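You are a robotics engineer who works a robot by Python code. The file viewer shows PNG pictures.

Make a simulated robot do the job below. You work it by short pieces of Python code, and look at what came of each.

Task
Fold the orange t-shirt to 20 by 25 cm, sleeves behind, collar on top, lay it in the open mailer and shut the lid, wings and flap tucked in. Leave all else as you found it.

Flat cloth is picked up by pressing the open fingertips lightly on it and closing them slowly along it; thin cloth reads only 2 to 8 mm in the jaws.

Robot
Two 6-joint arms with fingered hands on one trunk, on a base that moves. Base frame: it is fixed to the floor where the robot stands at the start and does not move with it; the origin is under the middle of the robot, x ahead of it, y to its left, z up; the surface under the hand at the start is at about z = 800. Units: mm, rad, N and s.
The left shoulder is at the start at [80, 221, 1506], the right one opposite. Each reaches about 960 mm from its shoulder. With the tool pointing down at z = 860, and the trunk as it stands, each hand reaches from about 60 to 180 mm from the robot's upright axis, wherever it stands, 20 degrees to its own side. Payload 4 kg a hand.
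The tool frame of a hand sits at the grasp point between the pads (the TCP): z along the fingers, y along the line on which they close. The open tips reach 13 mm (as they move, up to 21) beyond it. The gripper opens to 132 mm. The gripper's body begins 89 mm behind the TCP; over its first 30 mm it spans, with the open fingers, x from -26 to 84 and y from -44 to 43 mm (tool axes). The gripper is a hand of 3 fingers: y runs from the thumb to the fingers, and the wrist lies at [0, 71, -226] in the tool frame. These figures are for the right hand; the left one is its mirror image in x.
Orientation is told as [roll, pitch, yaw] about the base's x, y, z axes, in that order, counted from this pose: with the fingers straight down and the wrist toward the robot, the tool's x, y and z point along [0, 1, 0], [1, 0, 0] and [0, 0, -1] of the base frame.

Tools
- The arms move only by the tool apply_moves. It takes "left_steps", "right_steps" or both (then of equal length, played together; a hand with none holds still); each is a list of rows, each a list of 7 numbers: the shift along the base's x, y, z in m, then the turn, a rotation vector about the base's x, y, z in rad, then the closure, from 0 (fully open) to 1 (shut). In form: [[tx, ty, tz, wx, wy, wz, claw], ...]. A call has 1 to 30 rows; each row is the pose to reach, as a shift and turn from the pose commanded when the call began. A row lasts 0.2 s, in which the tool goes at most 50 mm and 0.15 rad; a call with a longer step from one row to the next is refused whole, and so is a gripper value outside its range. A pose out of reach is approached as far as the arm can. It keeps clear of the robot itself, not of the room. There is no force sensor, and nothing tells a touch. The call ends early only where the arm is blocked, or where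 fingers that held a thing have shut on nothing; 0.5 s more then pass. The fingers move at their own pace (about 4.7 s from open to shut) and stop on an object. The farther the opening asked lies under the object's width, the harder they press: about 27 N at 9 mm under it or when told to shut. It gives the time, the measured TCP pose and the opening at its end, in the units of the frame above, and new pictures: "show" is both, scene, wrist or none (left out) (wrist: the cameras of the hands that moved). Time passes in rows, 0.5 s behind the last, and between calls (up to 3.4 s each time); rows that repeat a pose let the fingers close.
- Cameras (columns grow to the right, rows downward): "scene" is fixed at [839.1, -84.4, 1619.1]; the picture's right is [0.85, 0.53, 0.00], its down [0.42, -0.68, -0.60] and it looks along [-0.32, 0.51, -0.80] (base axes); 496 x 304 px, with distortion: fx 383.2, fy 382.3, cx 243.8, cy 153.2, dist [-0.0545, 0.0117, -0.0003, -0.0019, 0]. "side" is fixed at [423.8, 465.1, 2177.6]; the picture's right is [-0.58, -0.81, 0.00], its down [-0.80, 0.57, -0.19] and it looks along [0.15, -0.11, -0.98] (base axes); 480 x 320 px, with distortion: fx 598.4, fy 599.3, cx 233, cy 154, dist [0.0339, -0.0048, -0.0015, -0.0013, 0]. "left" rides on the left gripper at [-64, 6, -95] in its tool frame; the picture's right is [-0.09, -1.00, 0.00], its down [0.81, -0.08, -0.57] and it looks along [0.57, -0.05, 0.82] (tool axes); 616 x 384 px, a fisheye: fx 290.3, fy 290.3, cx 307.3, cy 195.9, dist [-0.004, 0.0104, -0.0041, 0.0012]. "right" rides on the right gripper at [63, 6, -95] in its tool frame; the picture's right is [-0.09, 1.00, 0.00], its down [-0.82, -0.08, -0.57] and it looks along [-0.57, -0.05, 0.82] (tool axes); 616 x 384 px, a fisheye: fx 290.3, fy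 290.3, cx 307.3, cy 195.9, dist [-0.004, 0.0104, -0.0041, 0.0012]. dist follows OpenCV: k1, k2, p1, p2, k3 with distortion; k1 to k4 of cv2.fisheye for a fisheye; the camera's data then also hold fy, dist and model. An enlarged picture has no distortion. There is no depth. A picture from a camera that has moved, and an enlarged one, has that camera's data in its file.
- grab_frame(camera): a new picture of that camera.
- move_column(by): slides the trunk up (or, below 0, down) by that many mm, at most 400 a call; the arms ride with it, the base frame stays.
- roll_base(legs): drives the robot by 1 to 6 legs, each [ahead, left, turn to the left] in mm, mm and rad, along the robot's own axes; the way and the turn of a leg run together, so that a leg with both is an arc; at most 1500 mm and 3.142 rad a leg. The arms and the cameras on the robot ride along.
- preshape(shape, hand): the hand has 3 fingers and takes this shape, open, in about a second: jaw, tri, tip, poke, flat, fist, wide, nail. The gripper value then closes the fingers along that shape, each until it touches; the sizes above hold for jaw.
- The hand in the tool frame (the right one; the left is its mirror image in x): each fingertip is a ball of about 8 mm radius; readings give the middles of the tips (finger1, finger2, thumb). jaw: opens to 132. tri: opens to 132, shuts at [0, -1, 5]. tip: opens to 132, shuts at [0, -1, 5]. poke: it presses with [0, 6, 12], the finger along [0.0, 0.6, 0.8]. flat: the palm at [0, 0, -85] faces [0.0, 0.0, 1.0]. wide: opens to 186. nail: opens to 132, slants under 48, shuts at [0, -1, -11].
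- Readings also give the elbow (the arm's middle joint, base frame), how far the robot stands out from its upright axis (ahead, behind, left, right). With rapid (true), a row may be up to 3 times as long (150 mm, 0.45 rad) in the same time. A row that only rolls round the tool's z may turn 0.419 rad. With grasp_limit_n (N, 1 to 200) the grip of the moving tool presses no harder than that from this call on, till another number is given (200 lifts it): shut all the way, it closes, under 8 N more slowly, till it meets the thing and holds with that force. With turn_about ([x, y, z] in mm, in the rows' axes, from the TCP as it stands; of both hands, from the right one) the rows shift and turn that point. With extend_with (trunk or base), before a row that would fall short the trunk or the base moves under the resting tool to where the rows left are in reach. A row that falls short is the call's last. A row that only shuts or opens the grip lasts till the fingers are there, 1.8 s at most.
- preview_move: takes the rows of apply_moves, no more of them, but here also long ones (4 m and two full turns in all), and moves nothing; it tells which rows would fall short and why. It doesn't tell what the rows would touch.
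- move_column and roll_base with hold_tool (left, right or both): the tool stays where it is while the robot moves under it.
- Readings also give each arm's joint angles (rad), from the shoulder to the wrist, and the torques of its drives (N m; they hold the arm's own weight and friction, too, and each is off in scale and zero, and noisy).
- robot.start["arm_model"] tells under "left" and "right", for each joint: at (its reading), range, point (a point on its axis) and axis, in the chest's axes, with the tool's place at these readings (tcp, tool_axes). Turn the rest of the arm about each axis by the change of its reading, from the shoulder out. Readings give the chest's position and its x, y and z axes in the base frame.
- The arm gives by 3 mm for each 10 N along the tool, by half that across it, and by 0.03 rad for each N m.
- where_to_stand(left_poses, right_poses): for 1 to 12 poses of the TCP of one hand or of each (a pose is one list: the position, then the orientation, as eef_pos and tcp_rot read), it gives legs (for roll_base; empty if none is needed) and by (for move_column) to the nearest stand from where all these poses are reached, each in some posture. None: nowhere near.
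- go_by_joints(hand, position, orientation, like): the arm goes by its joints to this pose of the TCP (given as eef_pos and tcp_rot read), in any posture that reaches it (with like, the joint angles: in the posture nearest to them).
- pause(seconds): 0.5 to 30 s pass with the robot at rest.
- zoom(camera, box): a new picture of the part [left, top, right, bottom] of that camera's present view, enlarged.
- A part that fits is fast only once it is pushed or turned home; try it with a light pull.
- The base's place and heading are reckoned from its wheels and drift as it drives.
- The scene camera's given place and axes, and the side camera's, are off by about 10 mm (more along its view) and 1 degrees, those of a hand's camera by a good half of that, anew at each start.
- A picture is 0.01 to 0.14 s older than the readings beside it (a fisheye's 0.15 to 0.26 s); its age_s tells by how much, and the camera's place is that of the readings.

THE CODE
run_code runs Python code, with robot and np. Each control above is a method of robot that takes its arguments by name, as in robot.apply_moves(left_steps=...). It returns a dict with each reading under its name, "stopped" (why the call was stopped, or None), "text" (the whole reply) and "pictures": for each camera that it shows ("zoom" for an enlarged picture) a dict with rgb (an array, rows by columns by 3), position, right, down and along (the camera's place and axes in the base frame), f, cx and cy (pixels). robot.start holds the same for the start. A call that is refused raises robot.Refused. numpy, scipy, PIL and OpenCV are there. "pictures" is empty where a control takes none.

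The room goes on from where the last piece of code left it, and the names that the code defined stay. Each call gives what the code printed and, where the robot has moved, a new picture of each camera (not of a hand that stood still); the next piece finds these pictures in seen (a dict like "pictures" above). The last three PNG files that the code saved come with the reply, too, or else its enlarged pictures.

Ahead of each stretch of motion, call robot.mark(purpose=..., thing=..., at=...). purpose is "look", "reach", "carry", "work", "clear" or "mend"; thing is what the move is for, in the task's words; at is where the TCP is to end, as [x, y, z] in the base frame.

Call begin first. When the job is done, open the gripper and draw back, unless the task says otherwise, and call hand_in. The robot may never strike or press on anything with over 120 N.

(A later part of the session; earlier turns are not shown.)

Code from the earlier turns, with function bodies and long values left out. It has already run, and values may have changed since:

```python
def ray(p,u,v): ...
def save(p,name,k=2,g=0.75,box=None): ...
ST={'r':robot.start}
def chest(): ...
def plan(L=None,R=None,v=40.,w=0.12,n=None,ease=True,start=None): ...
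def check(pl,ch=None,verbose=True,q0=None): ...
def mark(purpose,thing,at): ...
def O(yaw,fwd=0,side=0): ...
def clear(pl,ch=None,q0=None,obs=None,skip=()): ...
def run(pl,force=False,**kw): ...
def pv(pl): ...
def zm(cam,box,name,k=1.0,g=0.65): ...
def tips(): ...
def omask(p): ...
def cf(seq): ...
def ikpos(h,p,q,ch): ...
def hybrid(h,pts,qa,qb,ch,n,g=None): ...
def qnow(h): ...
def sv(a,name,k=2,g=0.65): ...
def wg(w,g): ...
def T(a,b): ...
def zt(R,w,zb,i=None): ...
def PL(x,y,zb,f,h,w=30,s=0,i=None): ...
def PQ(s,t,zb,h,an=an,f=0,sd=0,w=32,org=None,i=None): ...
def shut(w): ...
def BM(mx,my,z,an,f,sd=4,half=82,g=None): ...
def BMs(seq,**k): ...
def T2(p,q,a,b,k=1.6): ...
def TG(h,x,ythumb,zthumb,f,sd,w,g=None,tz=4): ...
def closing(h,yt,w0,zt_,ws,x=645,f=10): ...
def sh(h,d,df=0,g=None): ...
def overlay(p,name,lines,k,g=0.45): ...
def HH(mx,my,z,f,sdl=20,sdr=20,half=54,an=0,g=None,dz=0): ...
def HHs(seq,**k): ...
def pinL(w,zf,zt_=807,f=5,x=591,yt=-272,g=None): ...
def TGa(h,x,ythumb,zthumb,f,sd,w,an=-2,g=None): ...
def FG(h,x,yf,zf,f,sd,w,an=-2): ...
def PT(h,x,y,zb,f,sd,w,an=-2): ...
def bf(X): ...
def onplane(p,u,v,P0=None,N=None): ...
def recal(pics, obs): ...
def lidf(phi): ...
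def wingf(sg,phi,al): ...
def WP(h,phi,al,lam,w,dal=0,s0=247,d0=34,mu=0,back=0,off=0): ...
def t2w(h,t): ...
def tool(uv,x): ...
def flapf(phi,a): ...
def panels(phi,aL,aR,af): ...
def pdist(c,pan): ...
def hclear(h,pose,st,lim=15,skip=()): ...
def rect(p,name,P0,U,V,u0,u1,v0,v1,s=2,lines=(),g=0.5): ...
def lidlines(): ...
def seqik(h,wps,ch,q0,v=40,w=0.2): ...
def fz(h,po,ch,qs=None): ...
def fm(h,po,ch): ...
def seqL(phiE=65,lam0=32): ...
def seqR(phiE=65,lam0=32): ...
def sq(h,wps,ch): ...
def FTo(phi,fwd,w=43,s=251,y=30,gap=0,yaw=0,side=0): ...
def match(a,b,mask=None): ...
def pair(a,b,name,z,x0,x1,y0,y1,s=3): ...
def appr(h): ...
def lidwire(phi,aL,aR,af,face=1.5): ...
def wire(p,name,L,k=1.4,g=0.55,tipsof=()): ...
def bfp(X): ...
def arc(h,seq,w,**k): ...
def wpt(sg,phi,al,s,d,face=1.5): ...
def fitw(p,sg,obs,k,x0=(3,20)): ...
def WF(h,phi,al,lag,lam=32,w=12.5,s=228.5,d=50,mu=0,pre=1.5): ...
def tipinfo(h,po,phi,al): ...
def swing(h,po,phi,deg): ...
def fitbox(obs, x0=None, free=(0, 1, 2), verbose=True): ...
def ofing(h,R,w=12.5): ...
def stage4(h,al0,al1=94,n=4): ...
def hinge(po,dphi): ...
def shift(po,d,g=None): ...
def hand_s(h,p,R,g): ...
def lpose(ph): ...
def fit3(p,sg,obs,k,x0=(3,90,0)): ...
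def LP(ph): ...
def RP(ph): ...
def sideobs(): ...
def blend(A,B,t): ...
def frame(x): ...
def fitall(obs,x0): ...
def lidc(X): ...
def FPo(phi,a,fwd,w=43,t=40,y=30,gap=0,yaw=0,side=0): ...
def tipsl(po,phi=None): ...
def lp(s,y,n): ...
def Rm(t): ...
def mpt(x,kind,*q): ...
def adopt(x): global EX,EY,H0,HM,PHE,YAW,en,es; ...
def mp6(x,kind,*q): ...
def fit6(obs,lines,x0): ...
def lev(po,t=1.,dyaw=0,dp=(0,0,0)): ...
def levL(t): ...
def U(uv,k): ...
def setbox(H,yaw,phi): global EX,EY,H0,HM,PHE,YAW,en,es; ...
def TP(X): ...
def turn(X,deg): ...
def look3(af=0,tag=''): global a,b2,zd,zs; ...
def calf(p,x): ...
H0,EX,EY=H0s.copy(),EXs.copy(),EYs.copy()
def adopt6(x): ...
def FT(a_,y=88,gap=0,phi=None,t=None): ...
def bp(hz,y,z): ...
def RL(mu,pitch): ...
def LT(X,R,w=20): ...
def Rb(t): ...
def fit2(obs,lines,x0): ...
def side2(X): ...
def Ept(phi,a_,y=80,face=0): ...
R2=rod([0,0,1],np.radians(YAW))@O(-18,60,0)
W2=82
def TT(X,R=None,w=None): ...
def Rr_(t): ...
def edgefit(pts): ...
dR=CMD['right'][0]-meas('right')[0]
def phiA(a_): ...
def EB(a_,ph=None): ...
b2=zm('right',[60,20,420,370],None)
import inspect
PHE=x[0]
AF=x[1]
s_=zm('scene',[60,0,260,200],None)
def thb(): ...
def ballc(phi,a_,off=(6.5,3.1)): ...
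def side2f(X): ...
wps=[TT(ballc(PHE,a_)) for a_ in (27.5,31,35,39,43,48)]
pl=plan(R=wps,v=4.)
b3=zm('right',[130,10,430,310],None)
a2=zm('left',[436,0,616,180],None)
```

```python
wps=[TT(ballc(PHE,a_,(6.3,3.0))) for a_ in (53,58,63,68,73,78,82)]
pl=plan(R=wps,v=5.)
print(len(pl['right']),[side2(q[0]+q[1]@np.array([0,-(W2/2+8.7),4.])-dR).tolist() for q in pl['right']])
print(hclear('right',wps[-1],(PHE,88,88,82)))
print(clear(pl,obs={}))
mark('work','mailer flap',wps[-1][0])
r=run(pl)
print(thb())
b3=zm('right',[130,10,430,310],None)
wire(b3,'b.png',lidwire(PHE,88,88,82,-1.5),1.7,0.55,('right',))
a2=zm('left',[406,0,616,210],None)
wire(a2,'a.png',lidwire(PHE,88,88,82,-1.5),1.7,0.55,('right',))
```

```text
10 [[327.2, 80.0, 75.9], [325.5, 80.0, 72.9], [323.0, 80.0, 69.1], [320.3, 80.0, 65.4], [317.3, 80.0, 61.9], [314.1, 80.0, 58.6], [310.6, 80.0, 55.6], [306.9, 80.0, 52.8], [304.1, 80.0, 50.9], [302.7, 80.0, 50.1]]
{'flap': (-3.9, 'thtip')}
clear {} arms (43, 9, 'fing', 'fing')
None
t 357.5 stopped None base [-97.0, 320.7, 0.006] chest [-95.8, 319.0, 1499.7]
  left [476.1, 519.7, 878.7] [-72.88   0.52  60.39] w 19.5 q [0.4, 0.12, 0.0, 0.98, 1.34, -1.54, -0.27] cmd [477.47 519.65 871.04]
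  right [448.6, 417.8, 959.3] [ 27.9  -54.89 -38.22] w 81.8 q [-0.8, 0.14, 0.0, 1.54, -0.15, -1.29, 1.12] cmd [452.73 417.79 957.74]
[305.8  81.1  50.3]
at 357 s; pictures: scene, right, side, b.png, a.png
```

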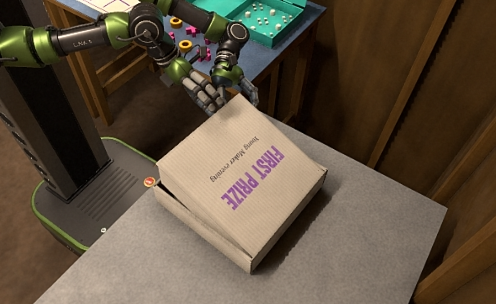

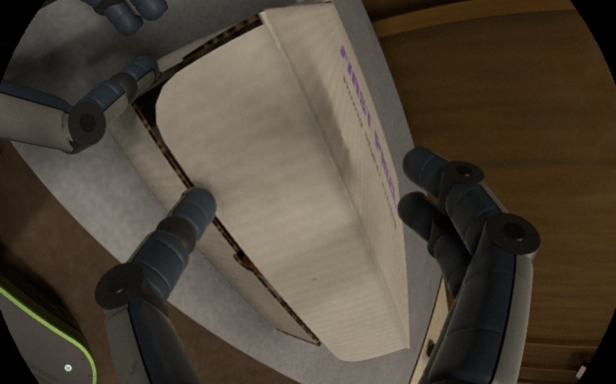

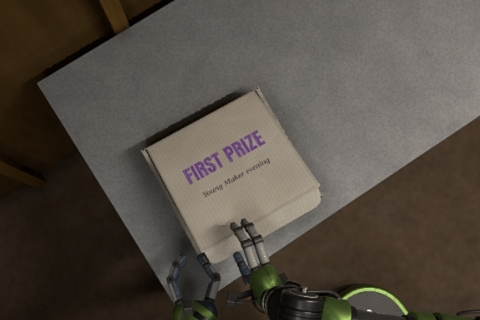

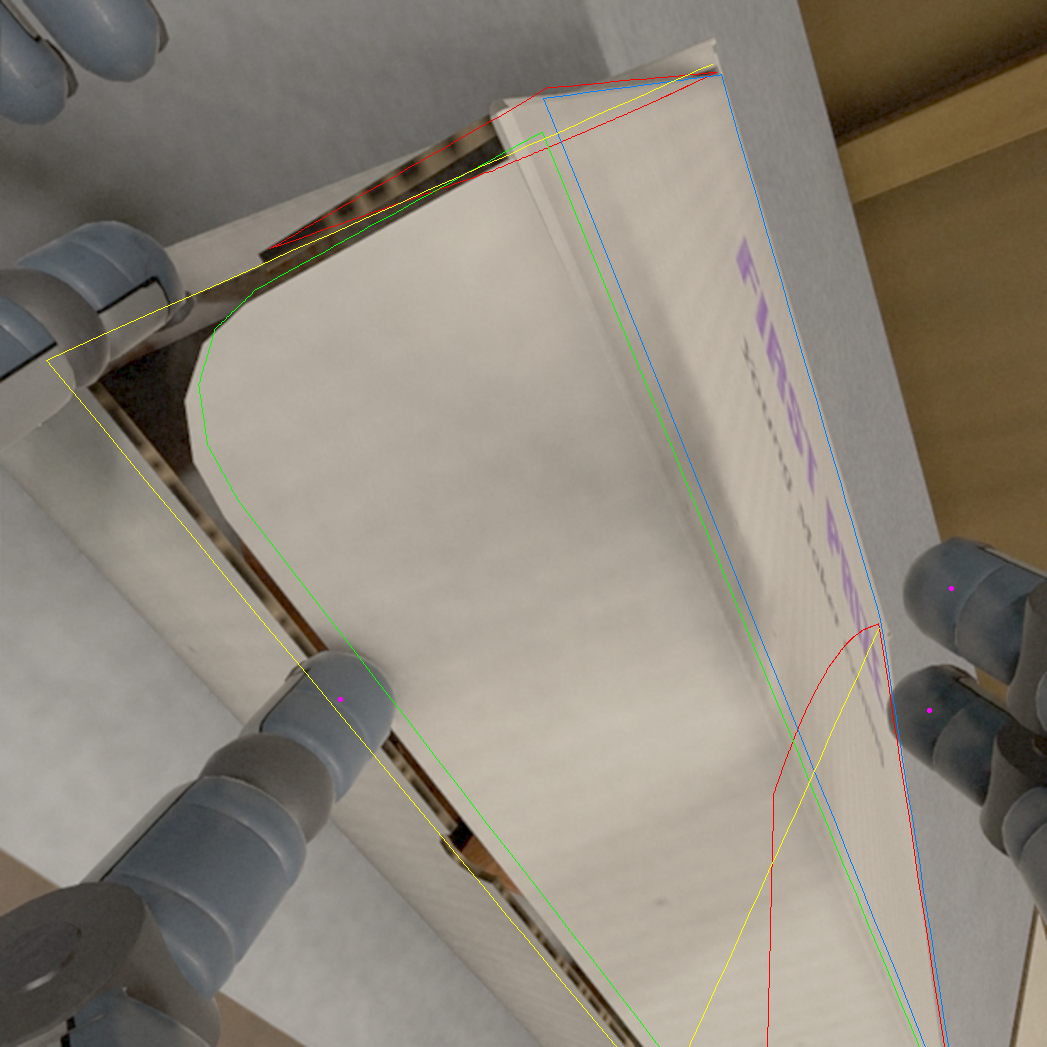

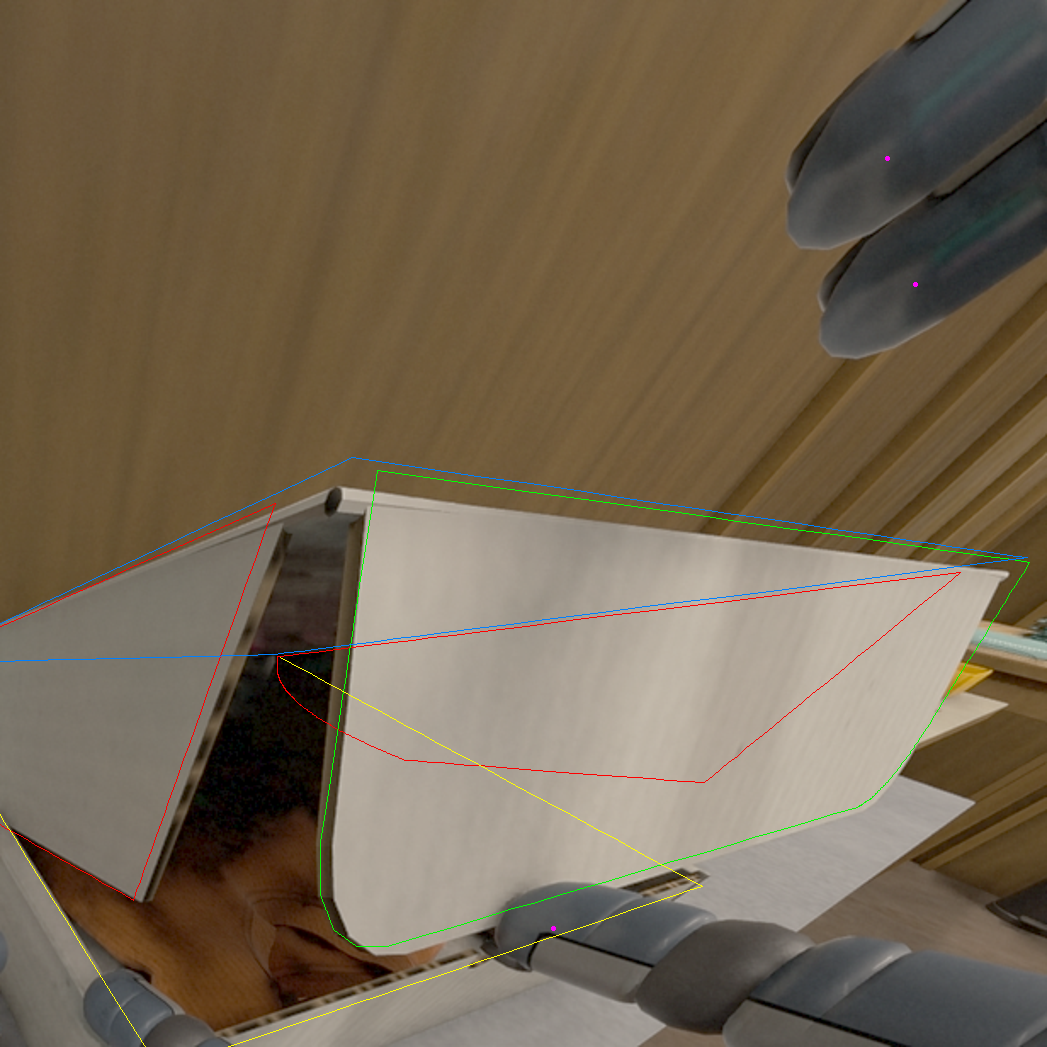

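```python
E=(('f',-100,63.2,-1.5),('f',100,63.2,-1.5))
Cc=(('l',284.8,-100,0),('l',284.8,100,0))
x1=fit2([(a2,1.7,(334,502),'l',284.8,140,0)],[(a2,1.7,uv,*E) for uv in [(410,952),(690,866),(850,812)]],[70,80])
x2=fit2([(b3,1.7,(500,108),'l',284.8,140,0)],[(b3,1.7,uv,*E) for uv in [(250,548),(440,795),(640,1045)]],[70,80])
x3=fit2([(a2,1.7,(334,502),'l',284.8,140,0),(b3,1.7,(500,108),'l',284.8,140,0)],[(b3,1.7,uv,*E) for uv in [(250,548),(440,795),(640,1045)]]+[(a2,1.7,uv,*E) for uv in [(410,952),(690,866),(850,812)]],[70,80])
for xx in (x1,x2,x3): print(side2(Ept(xx[0],xx[1],80,-1.5)))
a3=zm('left',[420,70,520,170],None)
wire(a3,'a.png',lidwire(x3[0],88,88,x3[1],-1.5),1.7,0.55,('right',))
print([side2(t2w('right',t)).tolist() for t in ST['r']['right_fingertips']])
```

```text
phi,a [69.5 80.1] res [-0.1 -0.1  0.   0.2  0.2 -0.5]
phi,a [69.8 78.9] res [ 0.  -0.1 -0.  -0.2  0.2  0.1]
phi,a [69.6 79.3] res [-0.2 -0.1 -0.3  0.3 -0.1  0.4  0.2  0.5  0.4 -0.2 -0.2 -0.9]
[298.6  80.   45.9]
[299.9  80.   44.9]
[299.4  80.   45.7]
[[255.6, 60.9, 132.8], [259.9, 39.4, 126.4], [305.8, 81.1, 50.3]]
at 357 s; pictures: a.png
```

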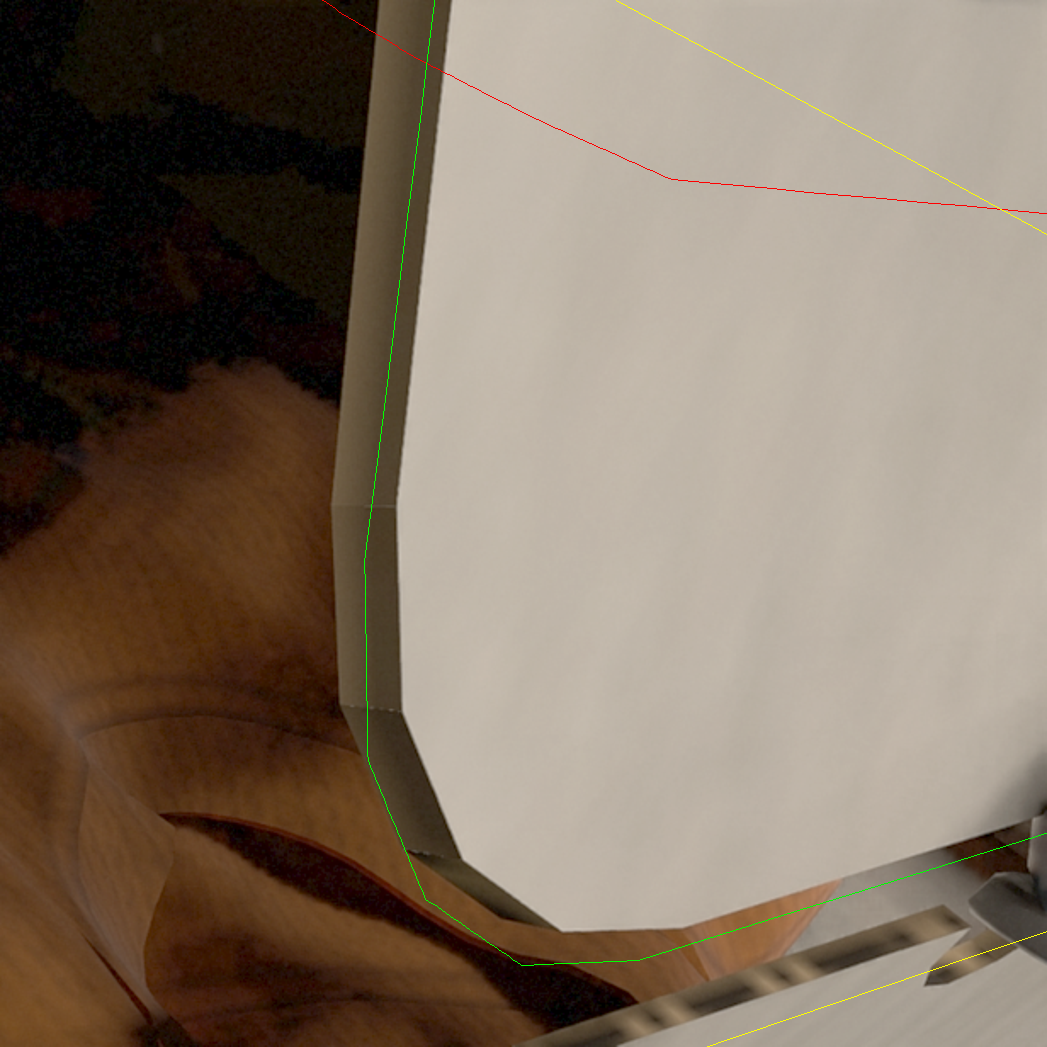

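```python
n1=zm('right',[215,230,335,350],None);wire(n1,'b.png',lidwire(x3[0],88,88,x3[1],-1.5)[-3:],1.7,0.55)
n2=zm('left',[490,95,590,195],None);wire(n2,'a.png',lidwire(x3[0],88,88,x3[1],-1.5)[-3:],1.7,0.55)
n3=zm('right',[100,60,200,160],None);wire(n3,'c.png',lidwire(x3[0],88,88,x3[1],-1.5)[-3:],1.7,0.55)
print(side2(n1['position']),side2(n2['position']))
```

```text
[354.9 130.3 166.6] [328.9 205.8 103.8]
at 357 s; pictures: b.png, a.png, c.png
```

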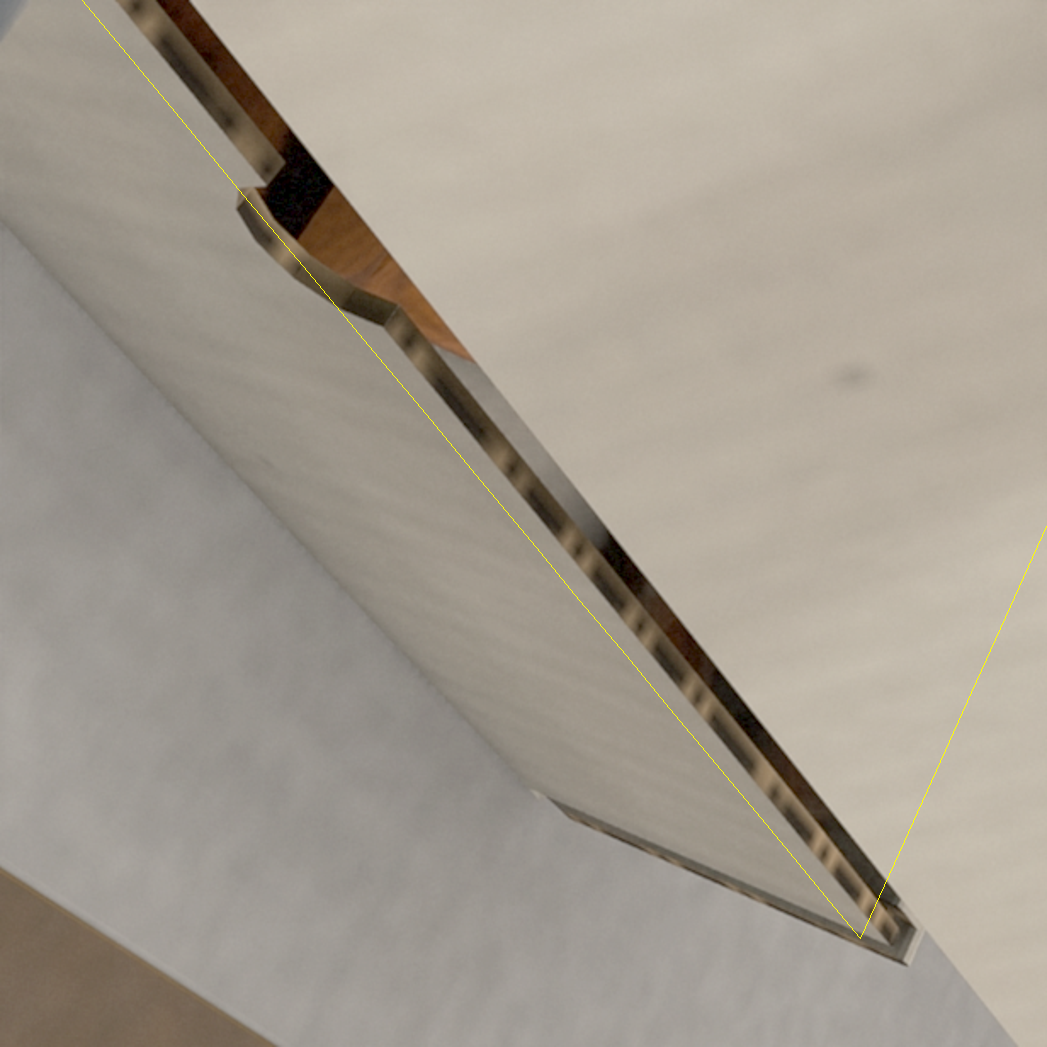

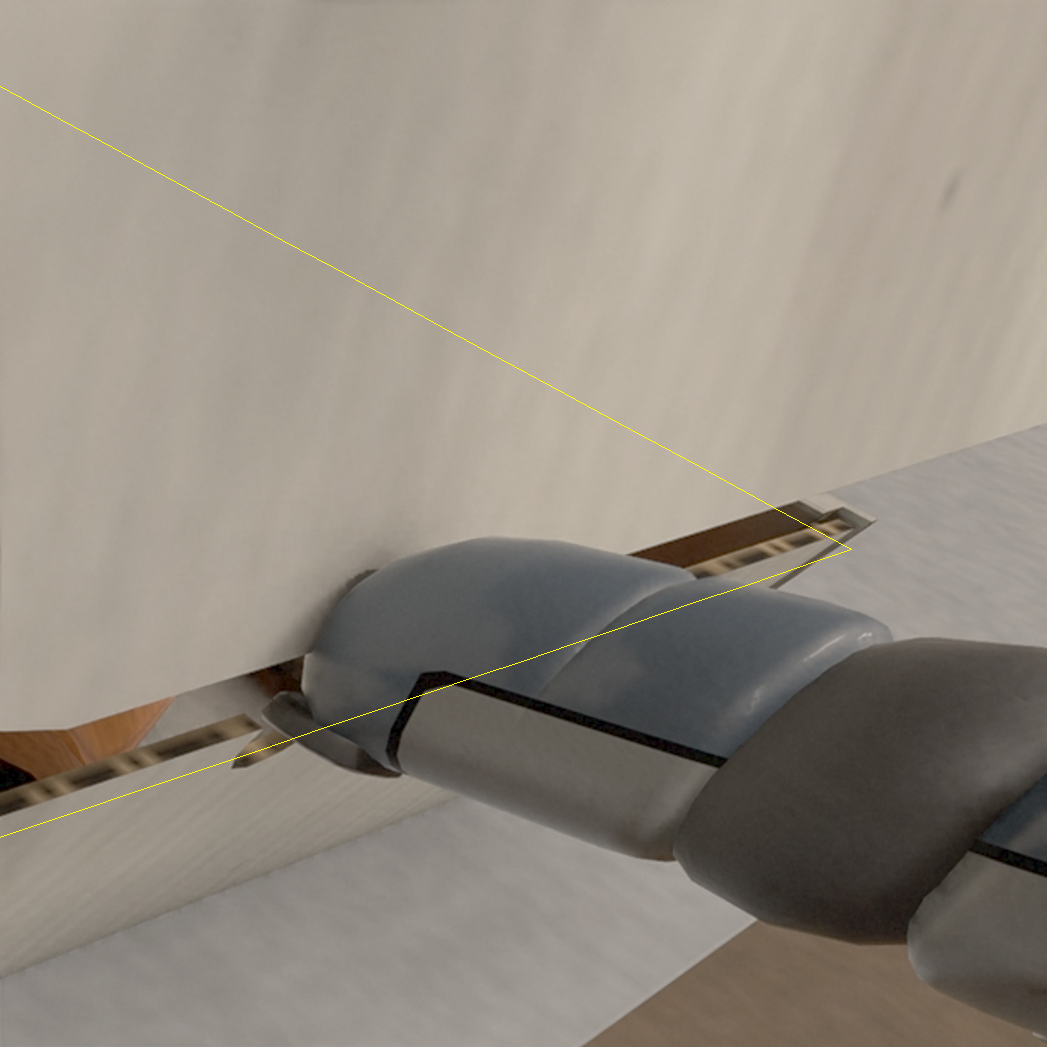

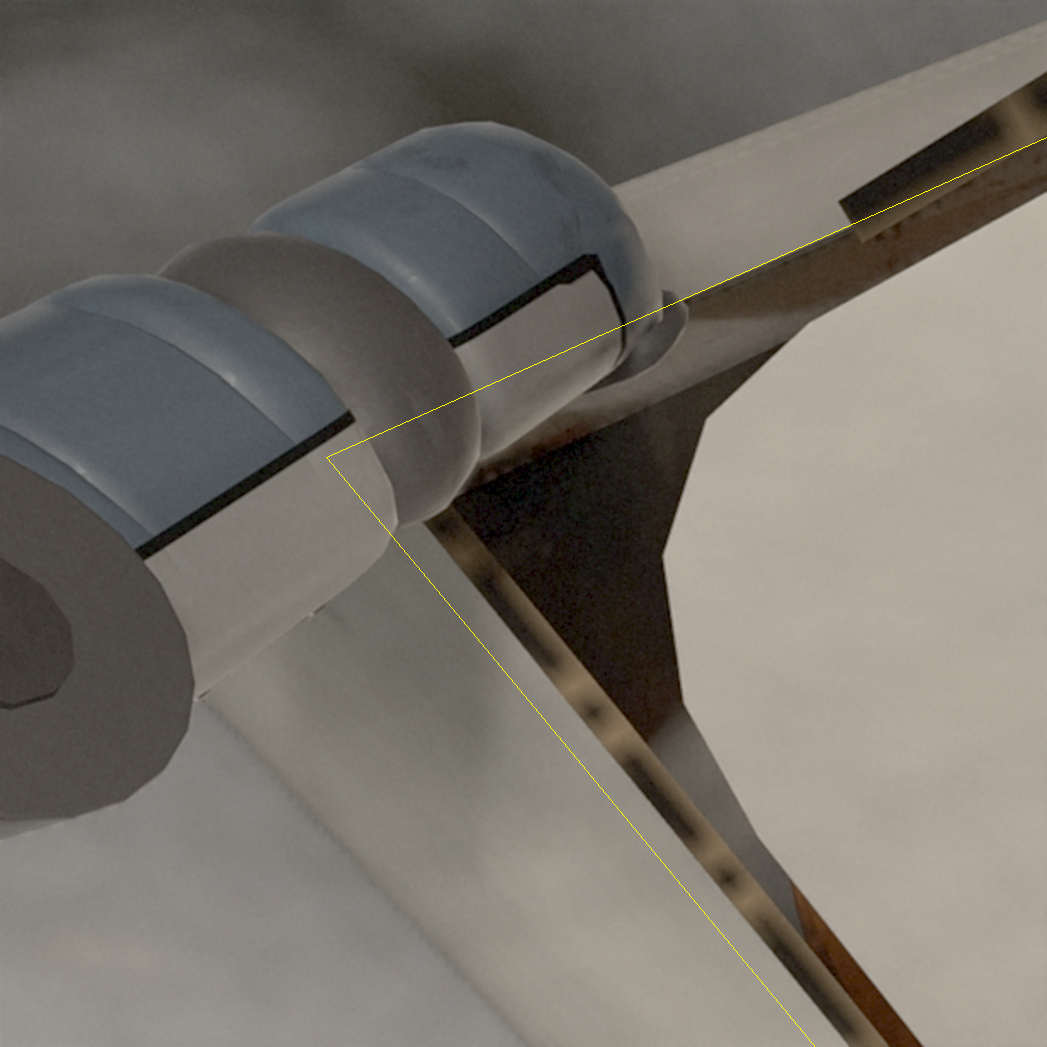

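```python
def tri2(obs):
    A=np.zeros((3,3));b=np.zeros(3);rs=[]
    for p,k,uv in obs:
        C,d=ray(p,*U(uv,k));M=np.eye(3)-np.outer(d,d);A+=M;b+=M@C;rs.append((C,M))
    X=np.linalg.solve(A,b);return side2(X),[round(float(np.linalg.norm(M@(X-C))),1) for C,M in rs]
print('notch',tri2([(n1,1.7,(285,161)),(n2,1.7,(248,714))]))
print('corner',tri2([(n1,1.7,(907,965)),(n2,1.7,(876,519))]))
def atz(p,k,uv,z):
    C,d=ray(p,*U(uv,k));t=(H0[2]+z-C[2])/d[2];return side2(C+t*d)
for z in (0,2,4):
    print(z,[atz(n1,1.7,uv,z).tolist() for uv in [(155,0),(285,161),(400,306),(890,905)]],[atz(n3,1.7,uv,z).tolist() for uv in [(450,505),(885,1040)]],[atz(n2,1.7,uv,z).tolist() for uv in [(0,793),(248,714),(697,567)]])
print('foot',[atz(n1,1.7,uv,800-H0[2]).tolist() for uv in [(0,220),(530,790)]],[atz(n3,1.7,uv,800-H0[2]).tolist() for uv in [(205,700),(525,1040)]],[atz(n2,1.7,uv,800-H0[2]).tolist() for uv in [(0,975),(440,800)]])
print('hinge corner',atz(b3,1.7,(716,41),2),atz(b2,1.7,(783,109),2))
```

```text
notch (array([282.8,  12.5,   2.6]), [0.0, 0.0])
corner (array([ 284.3, -155.2,    1.4]), [0.6, 0.6])
0 [[281.7, 33.5, 0.0], [281.6, 10.6, 0.0], [281.8, -12.3, 0.0], [280.8, -146.7, 0.0]] [[281.9, 137.4, 0.0], [281.6, 86.3, 0.0]] [[281.5, 54.7, 0.0], [281.6, 7.5, 0.0], [281.3, -105.8, 0.0]]
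2 [[282.6, 34.6, 2.0], [282.5, 12.1, 2.0], [282.6, -10.6, 2.0], [281.7, -143.4, 2.0]] [[282.8, 137.3, 2.0], [282.5, 86.8, 2.0]] [[282.4, 57.6, 2.0], [282.5, 11.3, 2.0], [282.2, -99.8, 2.0]]
4 [[283.4, 35.8, 4.0], [283.4, 13.5, 4.0], [283.5, -8.8, 4.0], [282.6, -140.1, 4.0]] [[283.7, 137.3, 4.0], [283.4, 87.4, 4.0]] [[283.3, 60.5, 4.0], [283.5, 15.2, 4.0], [283.2, -93.8, 4.0]]
foot [[285.1, -9.4, -66.5], [285.2, -148.0, -66.5]] [[284.9, 134.5, -66.5], [284.7, 92.8, -66.5]] [[284.5, -5.6, -66.5], [283.5, -138.6, -66.5]]
hinge corner [ -4.9 149.6   2. ] [ -5. 149.   2.]
at 357 s; pictures: none, as the robot has not moved
```

```python
RZb=R2@O(-18,60).T
def RP(p,yw=-18): return RZb@O(yw,p)
def tb(po):
    w=132*(1-po[2]);return [side2f(po[0]-dR+po[1]@np.array(t)).round(1).tolist() for t in ([12,w/2+8,4.5],[-12,w/2+8,4.5],[0,-w/2-8.7,4])]
def thetaf(po):
    out=[]
    for t in tb(po)[:2]:
        h,z=t[0]+1.5,t[2]-0.5;rr=np.hypot(h,z);out.append((round(np.degrees(np.arctan2(z,h)-np.arcsin(9.8/rr)),1),round(rr)))
    return out
ch=chest()
for (h,z,p,w) in [(302.7,50.1,60,82),(280,41.5,60,82),(280,41.5,50,82),(280,41.5,44,82),(280,41.5,40,82),(280,41.5,44,64),(280,36,40,60),(280,30,35,56),(280,28,32,50),(280,26,28,50),(280,28,25,82),(290,24,20,50),(300,20,10,50)]:
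    po=TT(bp(h,80,z),RP(p),w)
    print((h,z,p,w),tb(po)[:2],thetaf(po),fm('right',po,ch))
```

```text
(302.7, 50.1, 60, 82) [[253.5, 60.9, 134.4], [257.2, 38.1, 127.9]] [(np.float64(25.8), 288), (np.float64(24.3), 288)] 0.734
(280, 41.5, 60, 82) [[230.8, 60.9, 125.8], [234.5, 38.1, 119.3]] [(np.float64(26.2), 264), (np.float64(24.6), 264)] 0.784
(280, 41.5, 50, 82) [[216.9, 60.9, 115.9], [221.7, 38.1, 110.2]] [(np.float64(25.6), 247), (np.float64(23.9), 249)] 0.634
(280, 41.5, 44, 82) [[209.5, 60.9, 108.9], [214.8, 38.1, 103.8]] [(np.float64(24.8), 237), (np.float64(23.2), 240)] 0.554
(280, 41.5, 40, 82) [[204.9, 60.9, 103.8], [210.6, 38.1, 99.1]] [(np.float64(24.2), 231), (np.float64(22.5), 234)] 0.504
(280, 41.5, 44, 64) [[221.8, 66.5, 97.0], [227.1, 43.6, 91.9]] [(np.float64(21.1), 243), (np.float64(19.5), 246)] 0.564
(280, 36, 40, 60) [[221.0, 67.7, 84.9], [226.6, 44.9, 80.1]] [(np.float64(18.4), 238), (np.float64(16.9), 242)] 0.534
(280, 30, 35, 56) [[220.0, 68.9, 71.4], [226.1, 46.1, 67.1]] [(np.float64(15.3), 233), (np.float64(13.9), 237)] 0.494
(280, 28, 32, 50) [[222.8, 70.8, 63.2], [229.1, 48.0, 59.2]] [(np.float64(13.2), 233), (np.float64(11.9), 238)] 0.474
(280, 26, 28, 50) [[220.5, 70.8, 57.1], [227.0, 48.0, 53.6]] [(np.float64(11.9), 229), (np.float64(10.7), 235)] 0.444
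(280, 28, 25, 82) [[191.4, 60.9, 68.8], [198.1, 38.1, 65.7]] [(np.float64(16.8), 205), (np.float64(15.4), 210)] 0.404
(290, 24, 20, 50) [[226.7, 70.8, 46.5], [233.7, 48.0, 44.0]] [(np.float64(9.0), 233), (np.float64(8.1), 239)] 0.374
(300, 20, 10, 50) [[233.8, 70.8, 31.2], [241.1, 48.0, 29.9]] [(np.float64(5.1), 237), (np.float64(4.6), 244)] 0.344
at 357 s; pictures: none, as the robot has not moved
```

```python
PHE=69.7;es,en=lidf(PHE)
seq=[(298.5,47.6,58),(294,45.4,55.5),(289.4,43.6,53),(284.7,42.4,50.5),(280,41.8,48)]
wps=[TT(bp(h,80,z),RP(p),82) for h,z,p in seq]
pl=plan(R=wps,v=4.,w=0.04)
print(len(pl['right']),hclear('right',wps[-1],(PHE,88,88,100)))
clear(pl,obs={})
mark('work','mailer flap',wps[-1][0])
r=run(pl)
print(thb())
b3=zm('right',[130,10,430,310],None)
wire(b3,'b.png',lidwire(PHE,88,88,100,-1.5),1.7,0.55,('right',))
a2=zm('left',[386,0,596,210],None)
wire(a2,'a.png',lidwire(PHE,88,88,100,-1.5),1.7,0.55,('right',))
```

```text
11 {'lid': (14.6, 'f2tip'), 'flap': (-8.1, 'thtip')}
clear {} arms (42, 8, 'fing', 'fing')
t 360.2 stopped None base [-97.0, 320.7, 0.006] chest [-95.4, 318.9, 1499.7]
  left [476.4, 519.7, 878.6] [-72.88   0.52  60.39] w 20.5 q [0.4, 0.12, 0.0, 0.98, 1.34, -1.54, -0.27] cmd [477.47 519.65 871.04]
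  right [480.8, 414.9, 945.5] [ 18.79 -44.52 -31.23] w 81.5 q [-0.68, 0.27, 0.0, 1.41, 0.04, -1.43, 1.01] cmd [483.77 414.82 944.32]
[281.8  81.2  41.7]
at 360 s; pictures: scene, right, side, b.png, a.png
```

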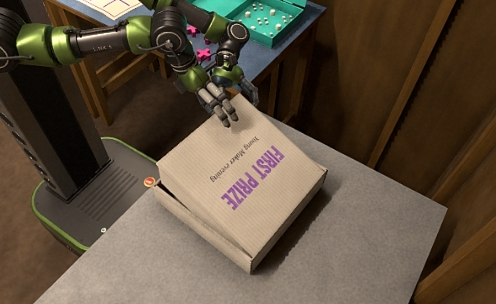

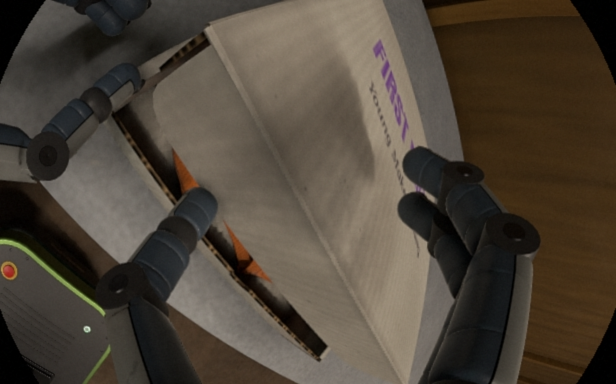

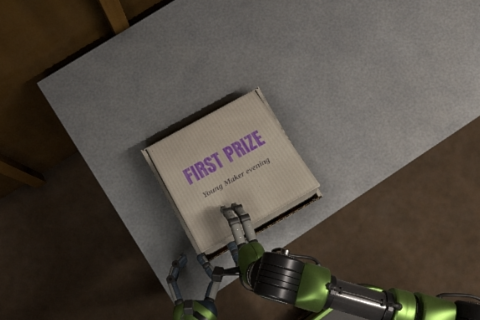

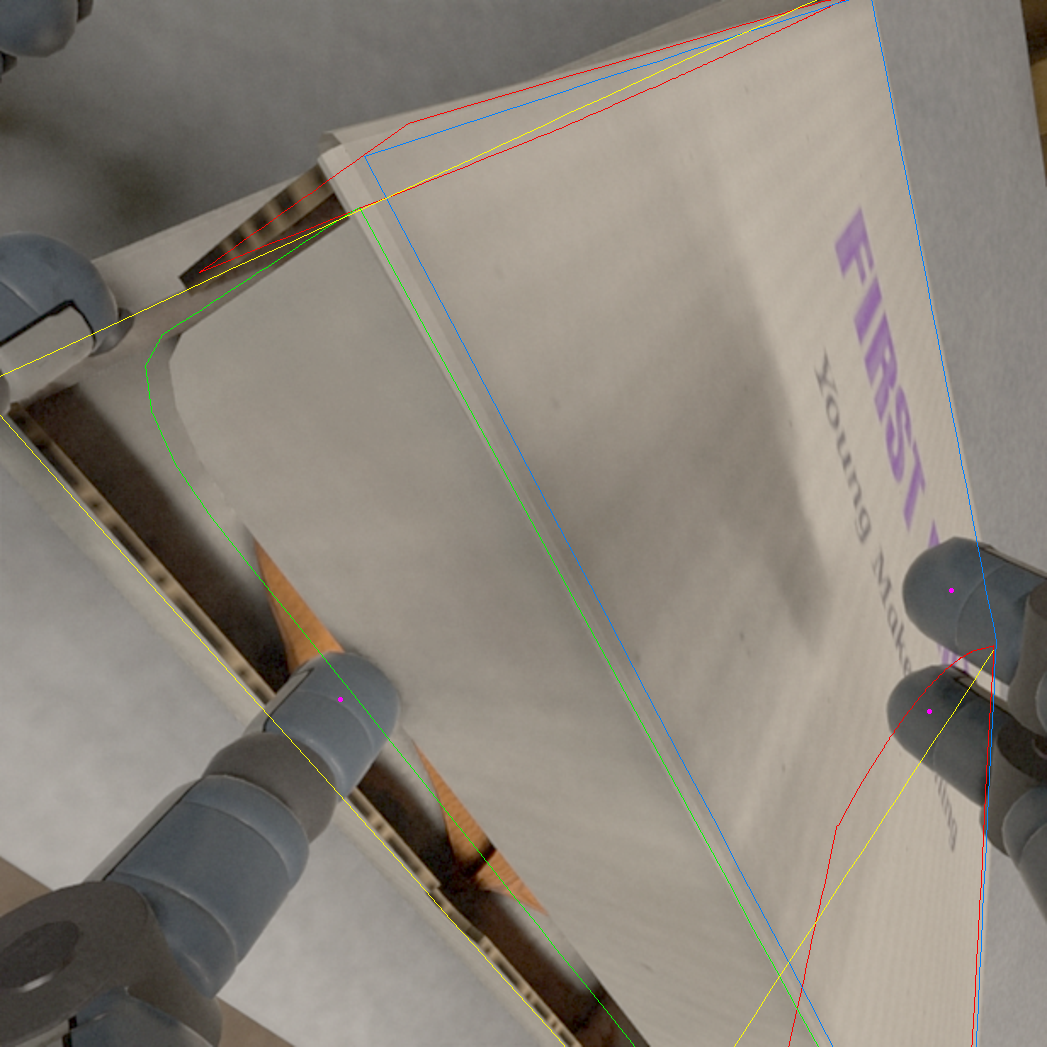

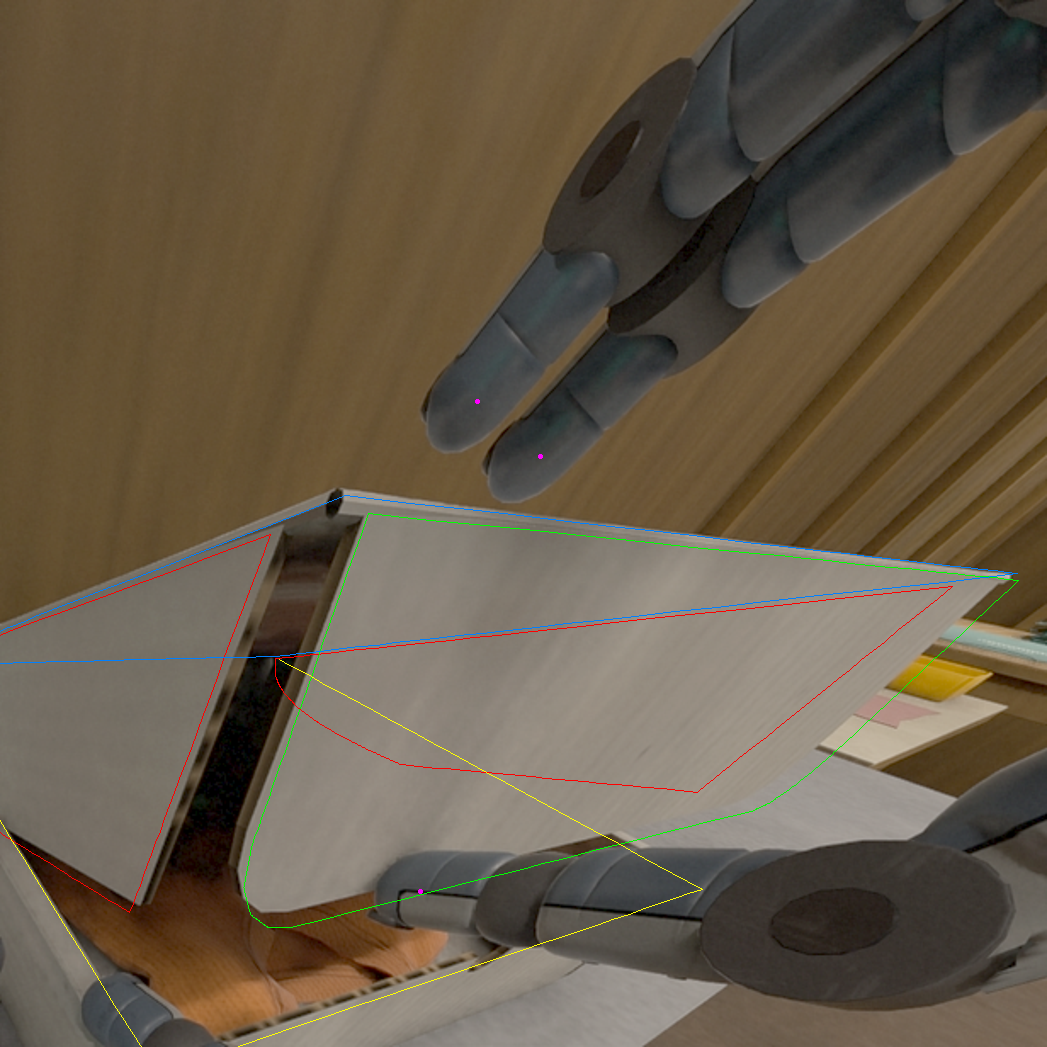

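```python
x3=fit2([(a2,1.7,(334,502),'l',283,140,0),(b3,1.7,(325,148),'l',283,141,0)],[(b3,1.7,uv,*E) for uv in [(258,540),(420,752),(640,1040)]]+[(a2,1.7,uv,*E) for uv in [(290,910),(370,891),(612,833)]],[70,100])
print(side2(Ept(x3[0],x3[1],80,-1.5)))
a3=zm('left',[445,85,515,155],None)
wire(a3,'a.png',[],1.7,0.55,('right',))
n1=zm('right',[165,160,255,250],None);wire(n1,'b.png',[],1.7,0.55,('right',))
```

```text
phi,a [ 69.7 103.2] res [ 0.3  0.3 -0.8  1.4  0.1  0.8  0.1  0.3  0.7 -0.5 -0.5 -0.6]
[274.9  80.   36.3]
at 360 s; pictures: a.png, b.png
```

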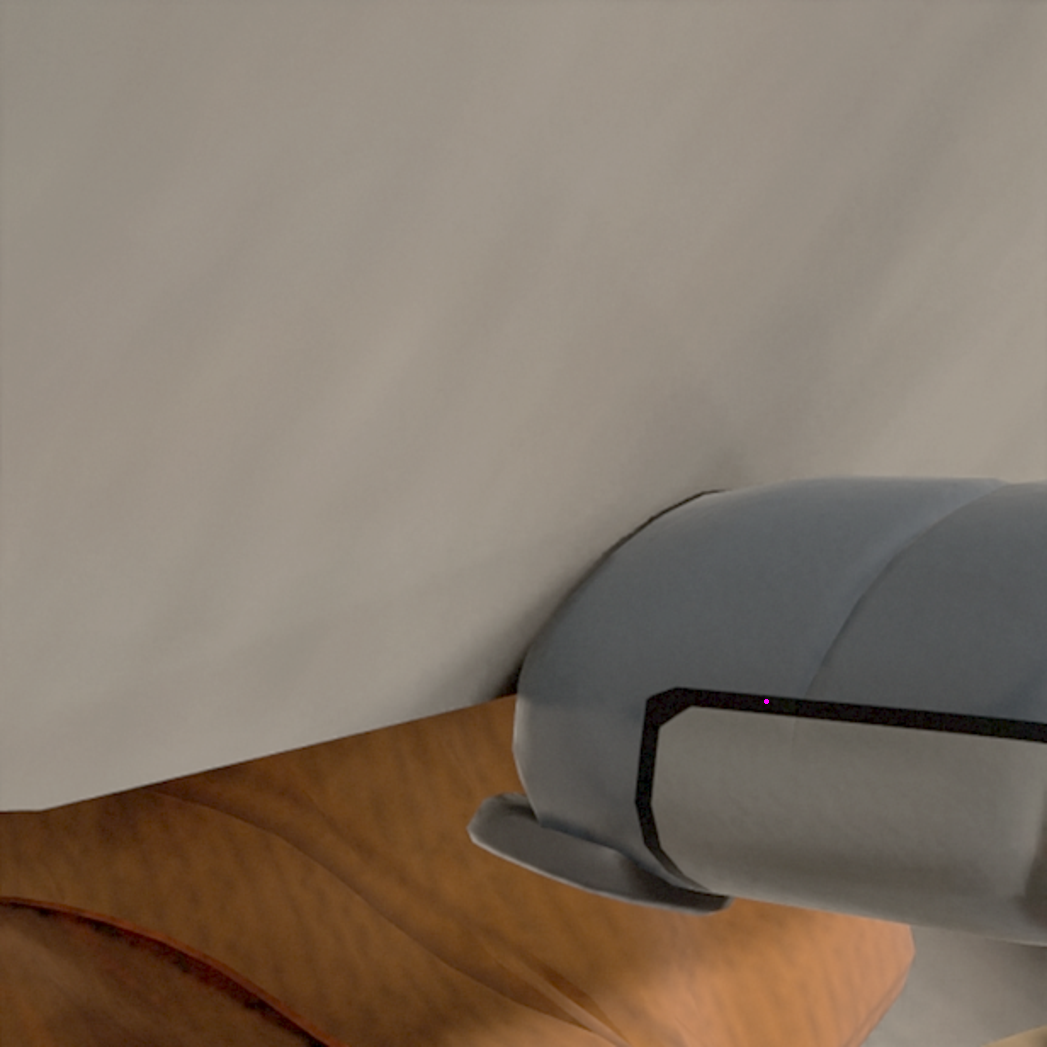

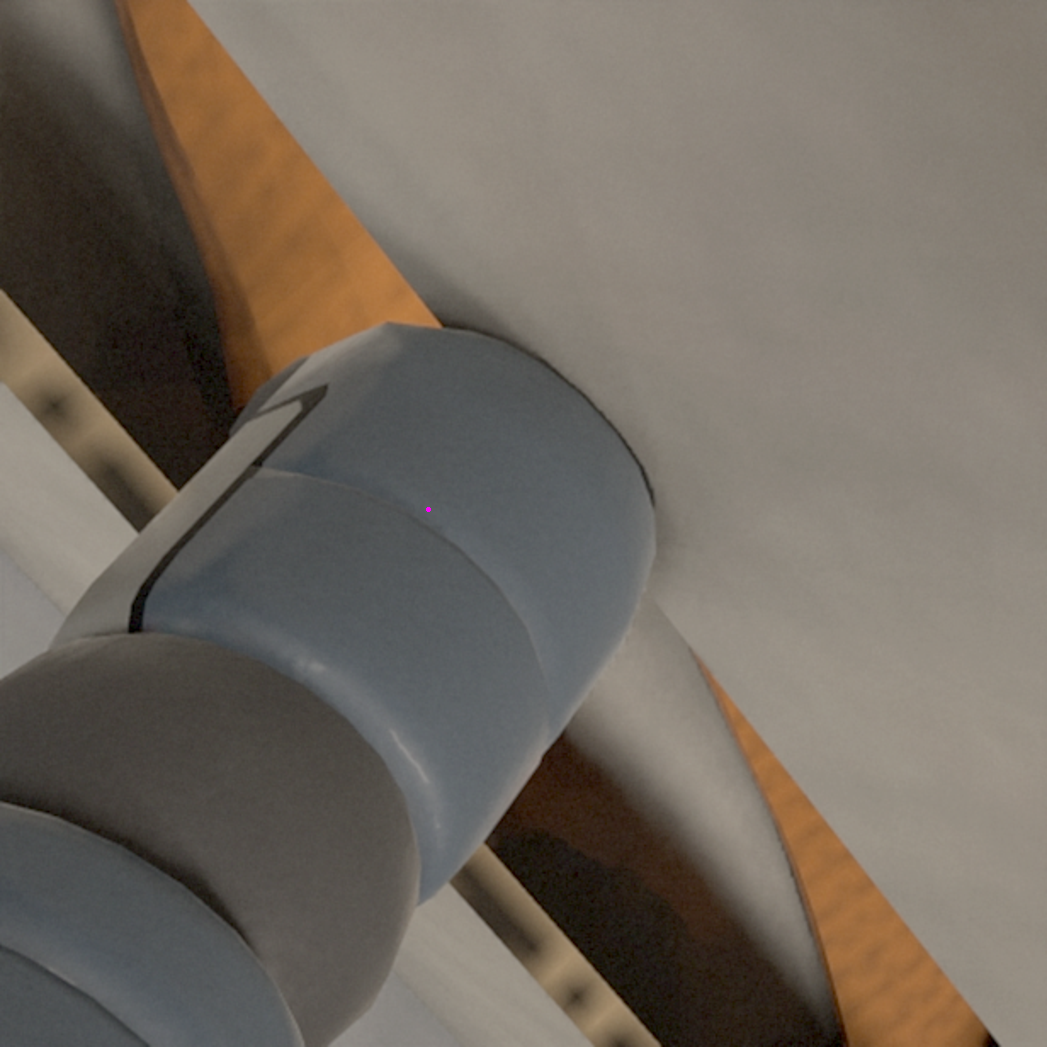

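```python
seq=[(280,42.3,44,72),(280,42,41,62),(280.3,39,38,55),(280.8,33.5,35,51),(281.5,28,32,49)]
wps=[TT(bp(h,80,z),RP(p),w) for h,z,p,w in seq]
pl=plan(R=wps,v=4.,w=0.04,n=14)
for q in pl['right']: print(round(132*(1-q[2]),1),tb(q)[2],[float(t[0]) for t in thetaf(q)])
print(hclear('right',wps[-1],(78.5,88,88,101)))
clear(pl,obs={})
print(check(pl))
```

```text
80.6 [280.0, 80.0, 41.9] [25.1, 23.4]
77.5 [280.1, 80.0, 42.1] [24.3, 22.7]
73.5 [280.0, 80.0, 42.2] [23.3, 21.7]
68.8 [280.0, 80.0, 42.2] [22.1, 20.5]
63.6 [280.0, 80.0, 42.1] [20.8, 19.2]
60.0 [280.1, 80.0, 41.2] [19.6, 18.1]
57.0 [280.2, 80.0, 39.9] [18.5, 17.1]
54.6 [280.4, 80.0, 38.4] [17.5, 16.0]
53.1 [280.6, 80.0, 36.5] [16.6, 15.2]
51.7 [280.7, 80.0, 34.5] [15.7, 14.3]
50.6 [280.9, 80.0, 32.5] [14.8, 13.5]
49.8 [281.2, 80.0, 30.3] [13.9, 12.6]
49.3 [281.4, 80.0, 28.7] [13.2, 12.0]
49.0 [281.5, 80.0, 28.0] [13.0, 11.7]
{'lid': (0.2, 'f2tip'), 'flap': (-8.1, 'thtip')}
clear {} arms (35, 12, 'fing', 'fing')
right 14 rows bad [] min margin 0.47 (13, 4) max dq 0.04 q [-0.61, 0.42, 1.16, 0.23, -1.54, 0.97]
True
at 360 s; pictures: none, as the robot has not moved
```

```python
rows=[(280,42,47,78.5),(280,42.2,45.7,75),(280,42.2,44.4,71.5),(280,42.2,43.1,68),(280,42.2,41.8,64.5),(280,42,40.5,61),(280.1,41.5,39.2,57.5),(280.3,40.5,38,54),(280.5,39,36.7,50.5),(280.7,36,35.4,50.5),(281,33,34,50.5),(281.3,30,32.7,50.5),(281.5,28,31.5,50.5),(281.6,27.2,31,50.5)]
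pl={'right':[TT(bp(h,80,z),RP(p),w) for h,z,p,w in rows]}
print([[float(t[0]) for t in thetaf(q)] for q in pl['right']])
mark('work','mailer lid',pl['right'][-1][0])
r=run(pl)
print(thb(),[side2(t2w('right',t)).tolist() for t in ST['r']['right_fingertips']])
b3=zm('right',[100,10,430,340],None)
wire(b3,'b.png',lidwire(78.3,88,88,102,-1.5),1.7,0.55,('right',))
a2=zm('left',[326,40,596,310],None)
wire(a2,'a.png',lidwire(78.3,88,88,102,-1.5),1.7,0.55,('right',))
```

```text
[[24.6, 23.0], [23.7, 22.1], [22.8, 21.2], [21.9, 20.3], [21.0, 19.4], [20.0, 18.5], [19.0, 17.6], [17.9, 16.5], [16.7, 15.3], [15.8, 14.4], [14.8, 13.5], [13.8, 12.5], [13.1, 11.8], [12.8, 11.6]]
t 363.6 stopped None base [-97.0, 320.7, 0.006] chest [-95.4, 318.9, 1499.7]
  left [477.0, 519.7, 878.6] [-72.88   0.52  60.5 ] w 21.1 q [0.4, 0.12, 0.0, 0.98, 1.34, -1.54, -0.27] cmd [477.47 519.65 871.04]
  right [476.8, 420.0, 915.0] [ 10.31 -30.02 -26.18] w 62.4 q [-0.61, 0.41, 0.0, 1.19, 0.22, -1.56, 0.98] cmd [479.62 420.1  911.98]
[289.   83.2  23.5] [[221.3, 69.9, 64.0], [226.1, 46.0, 62.0], [289.0, 83.2, 23.5]]
at 364 s; pictures: scene, right, side, b.png, a.png
```

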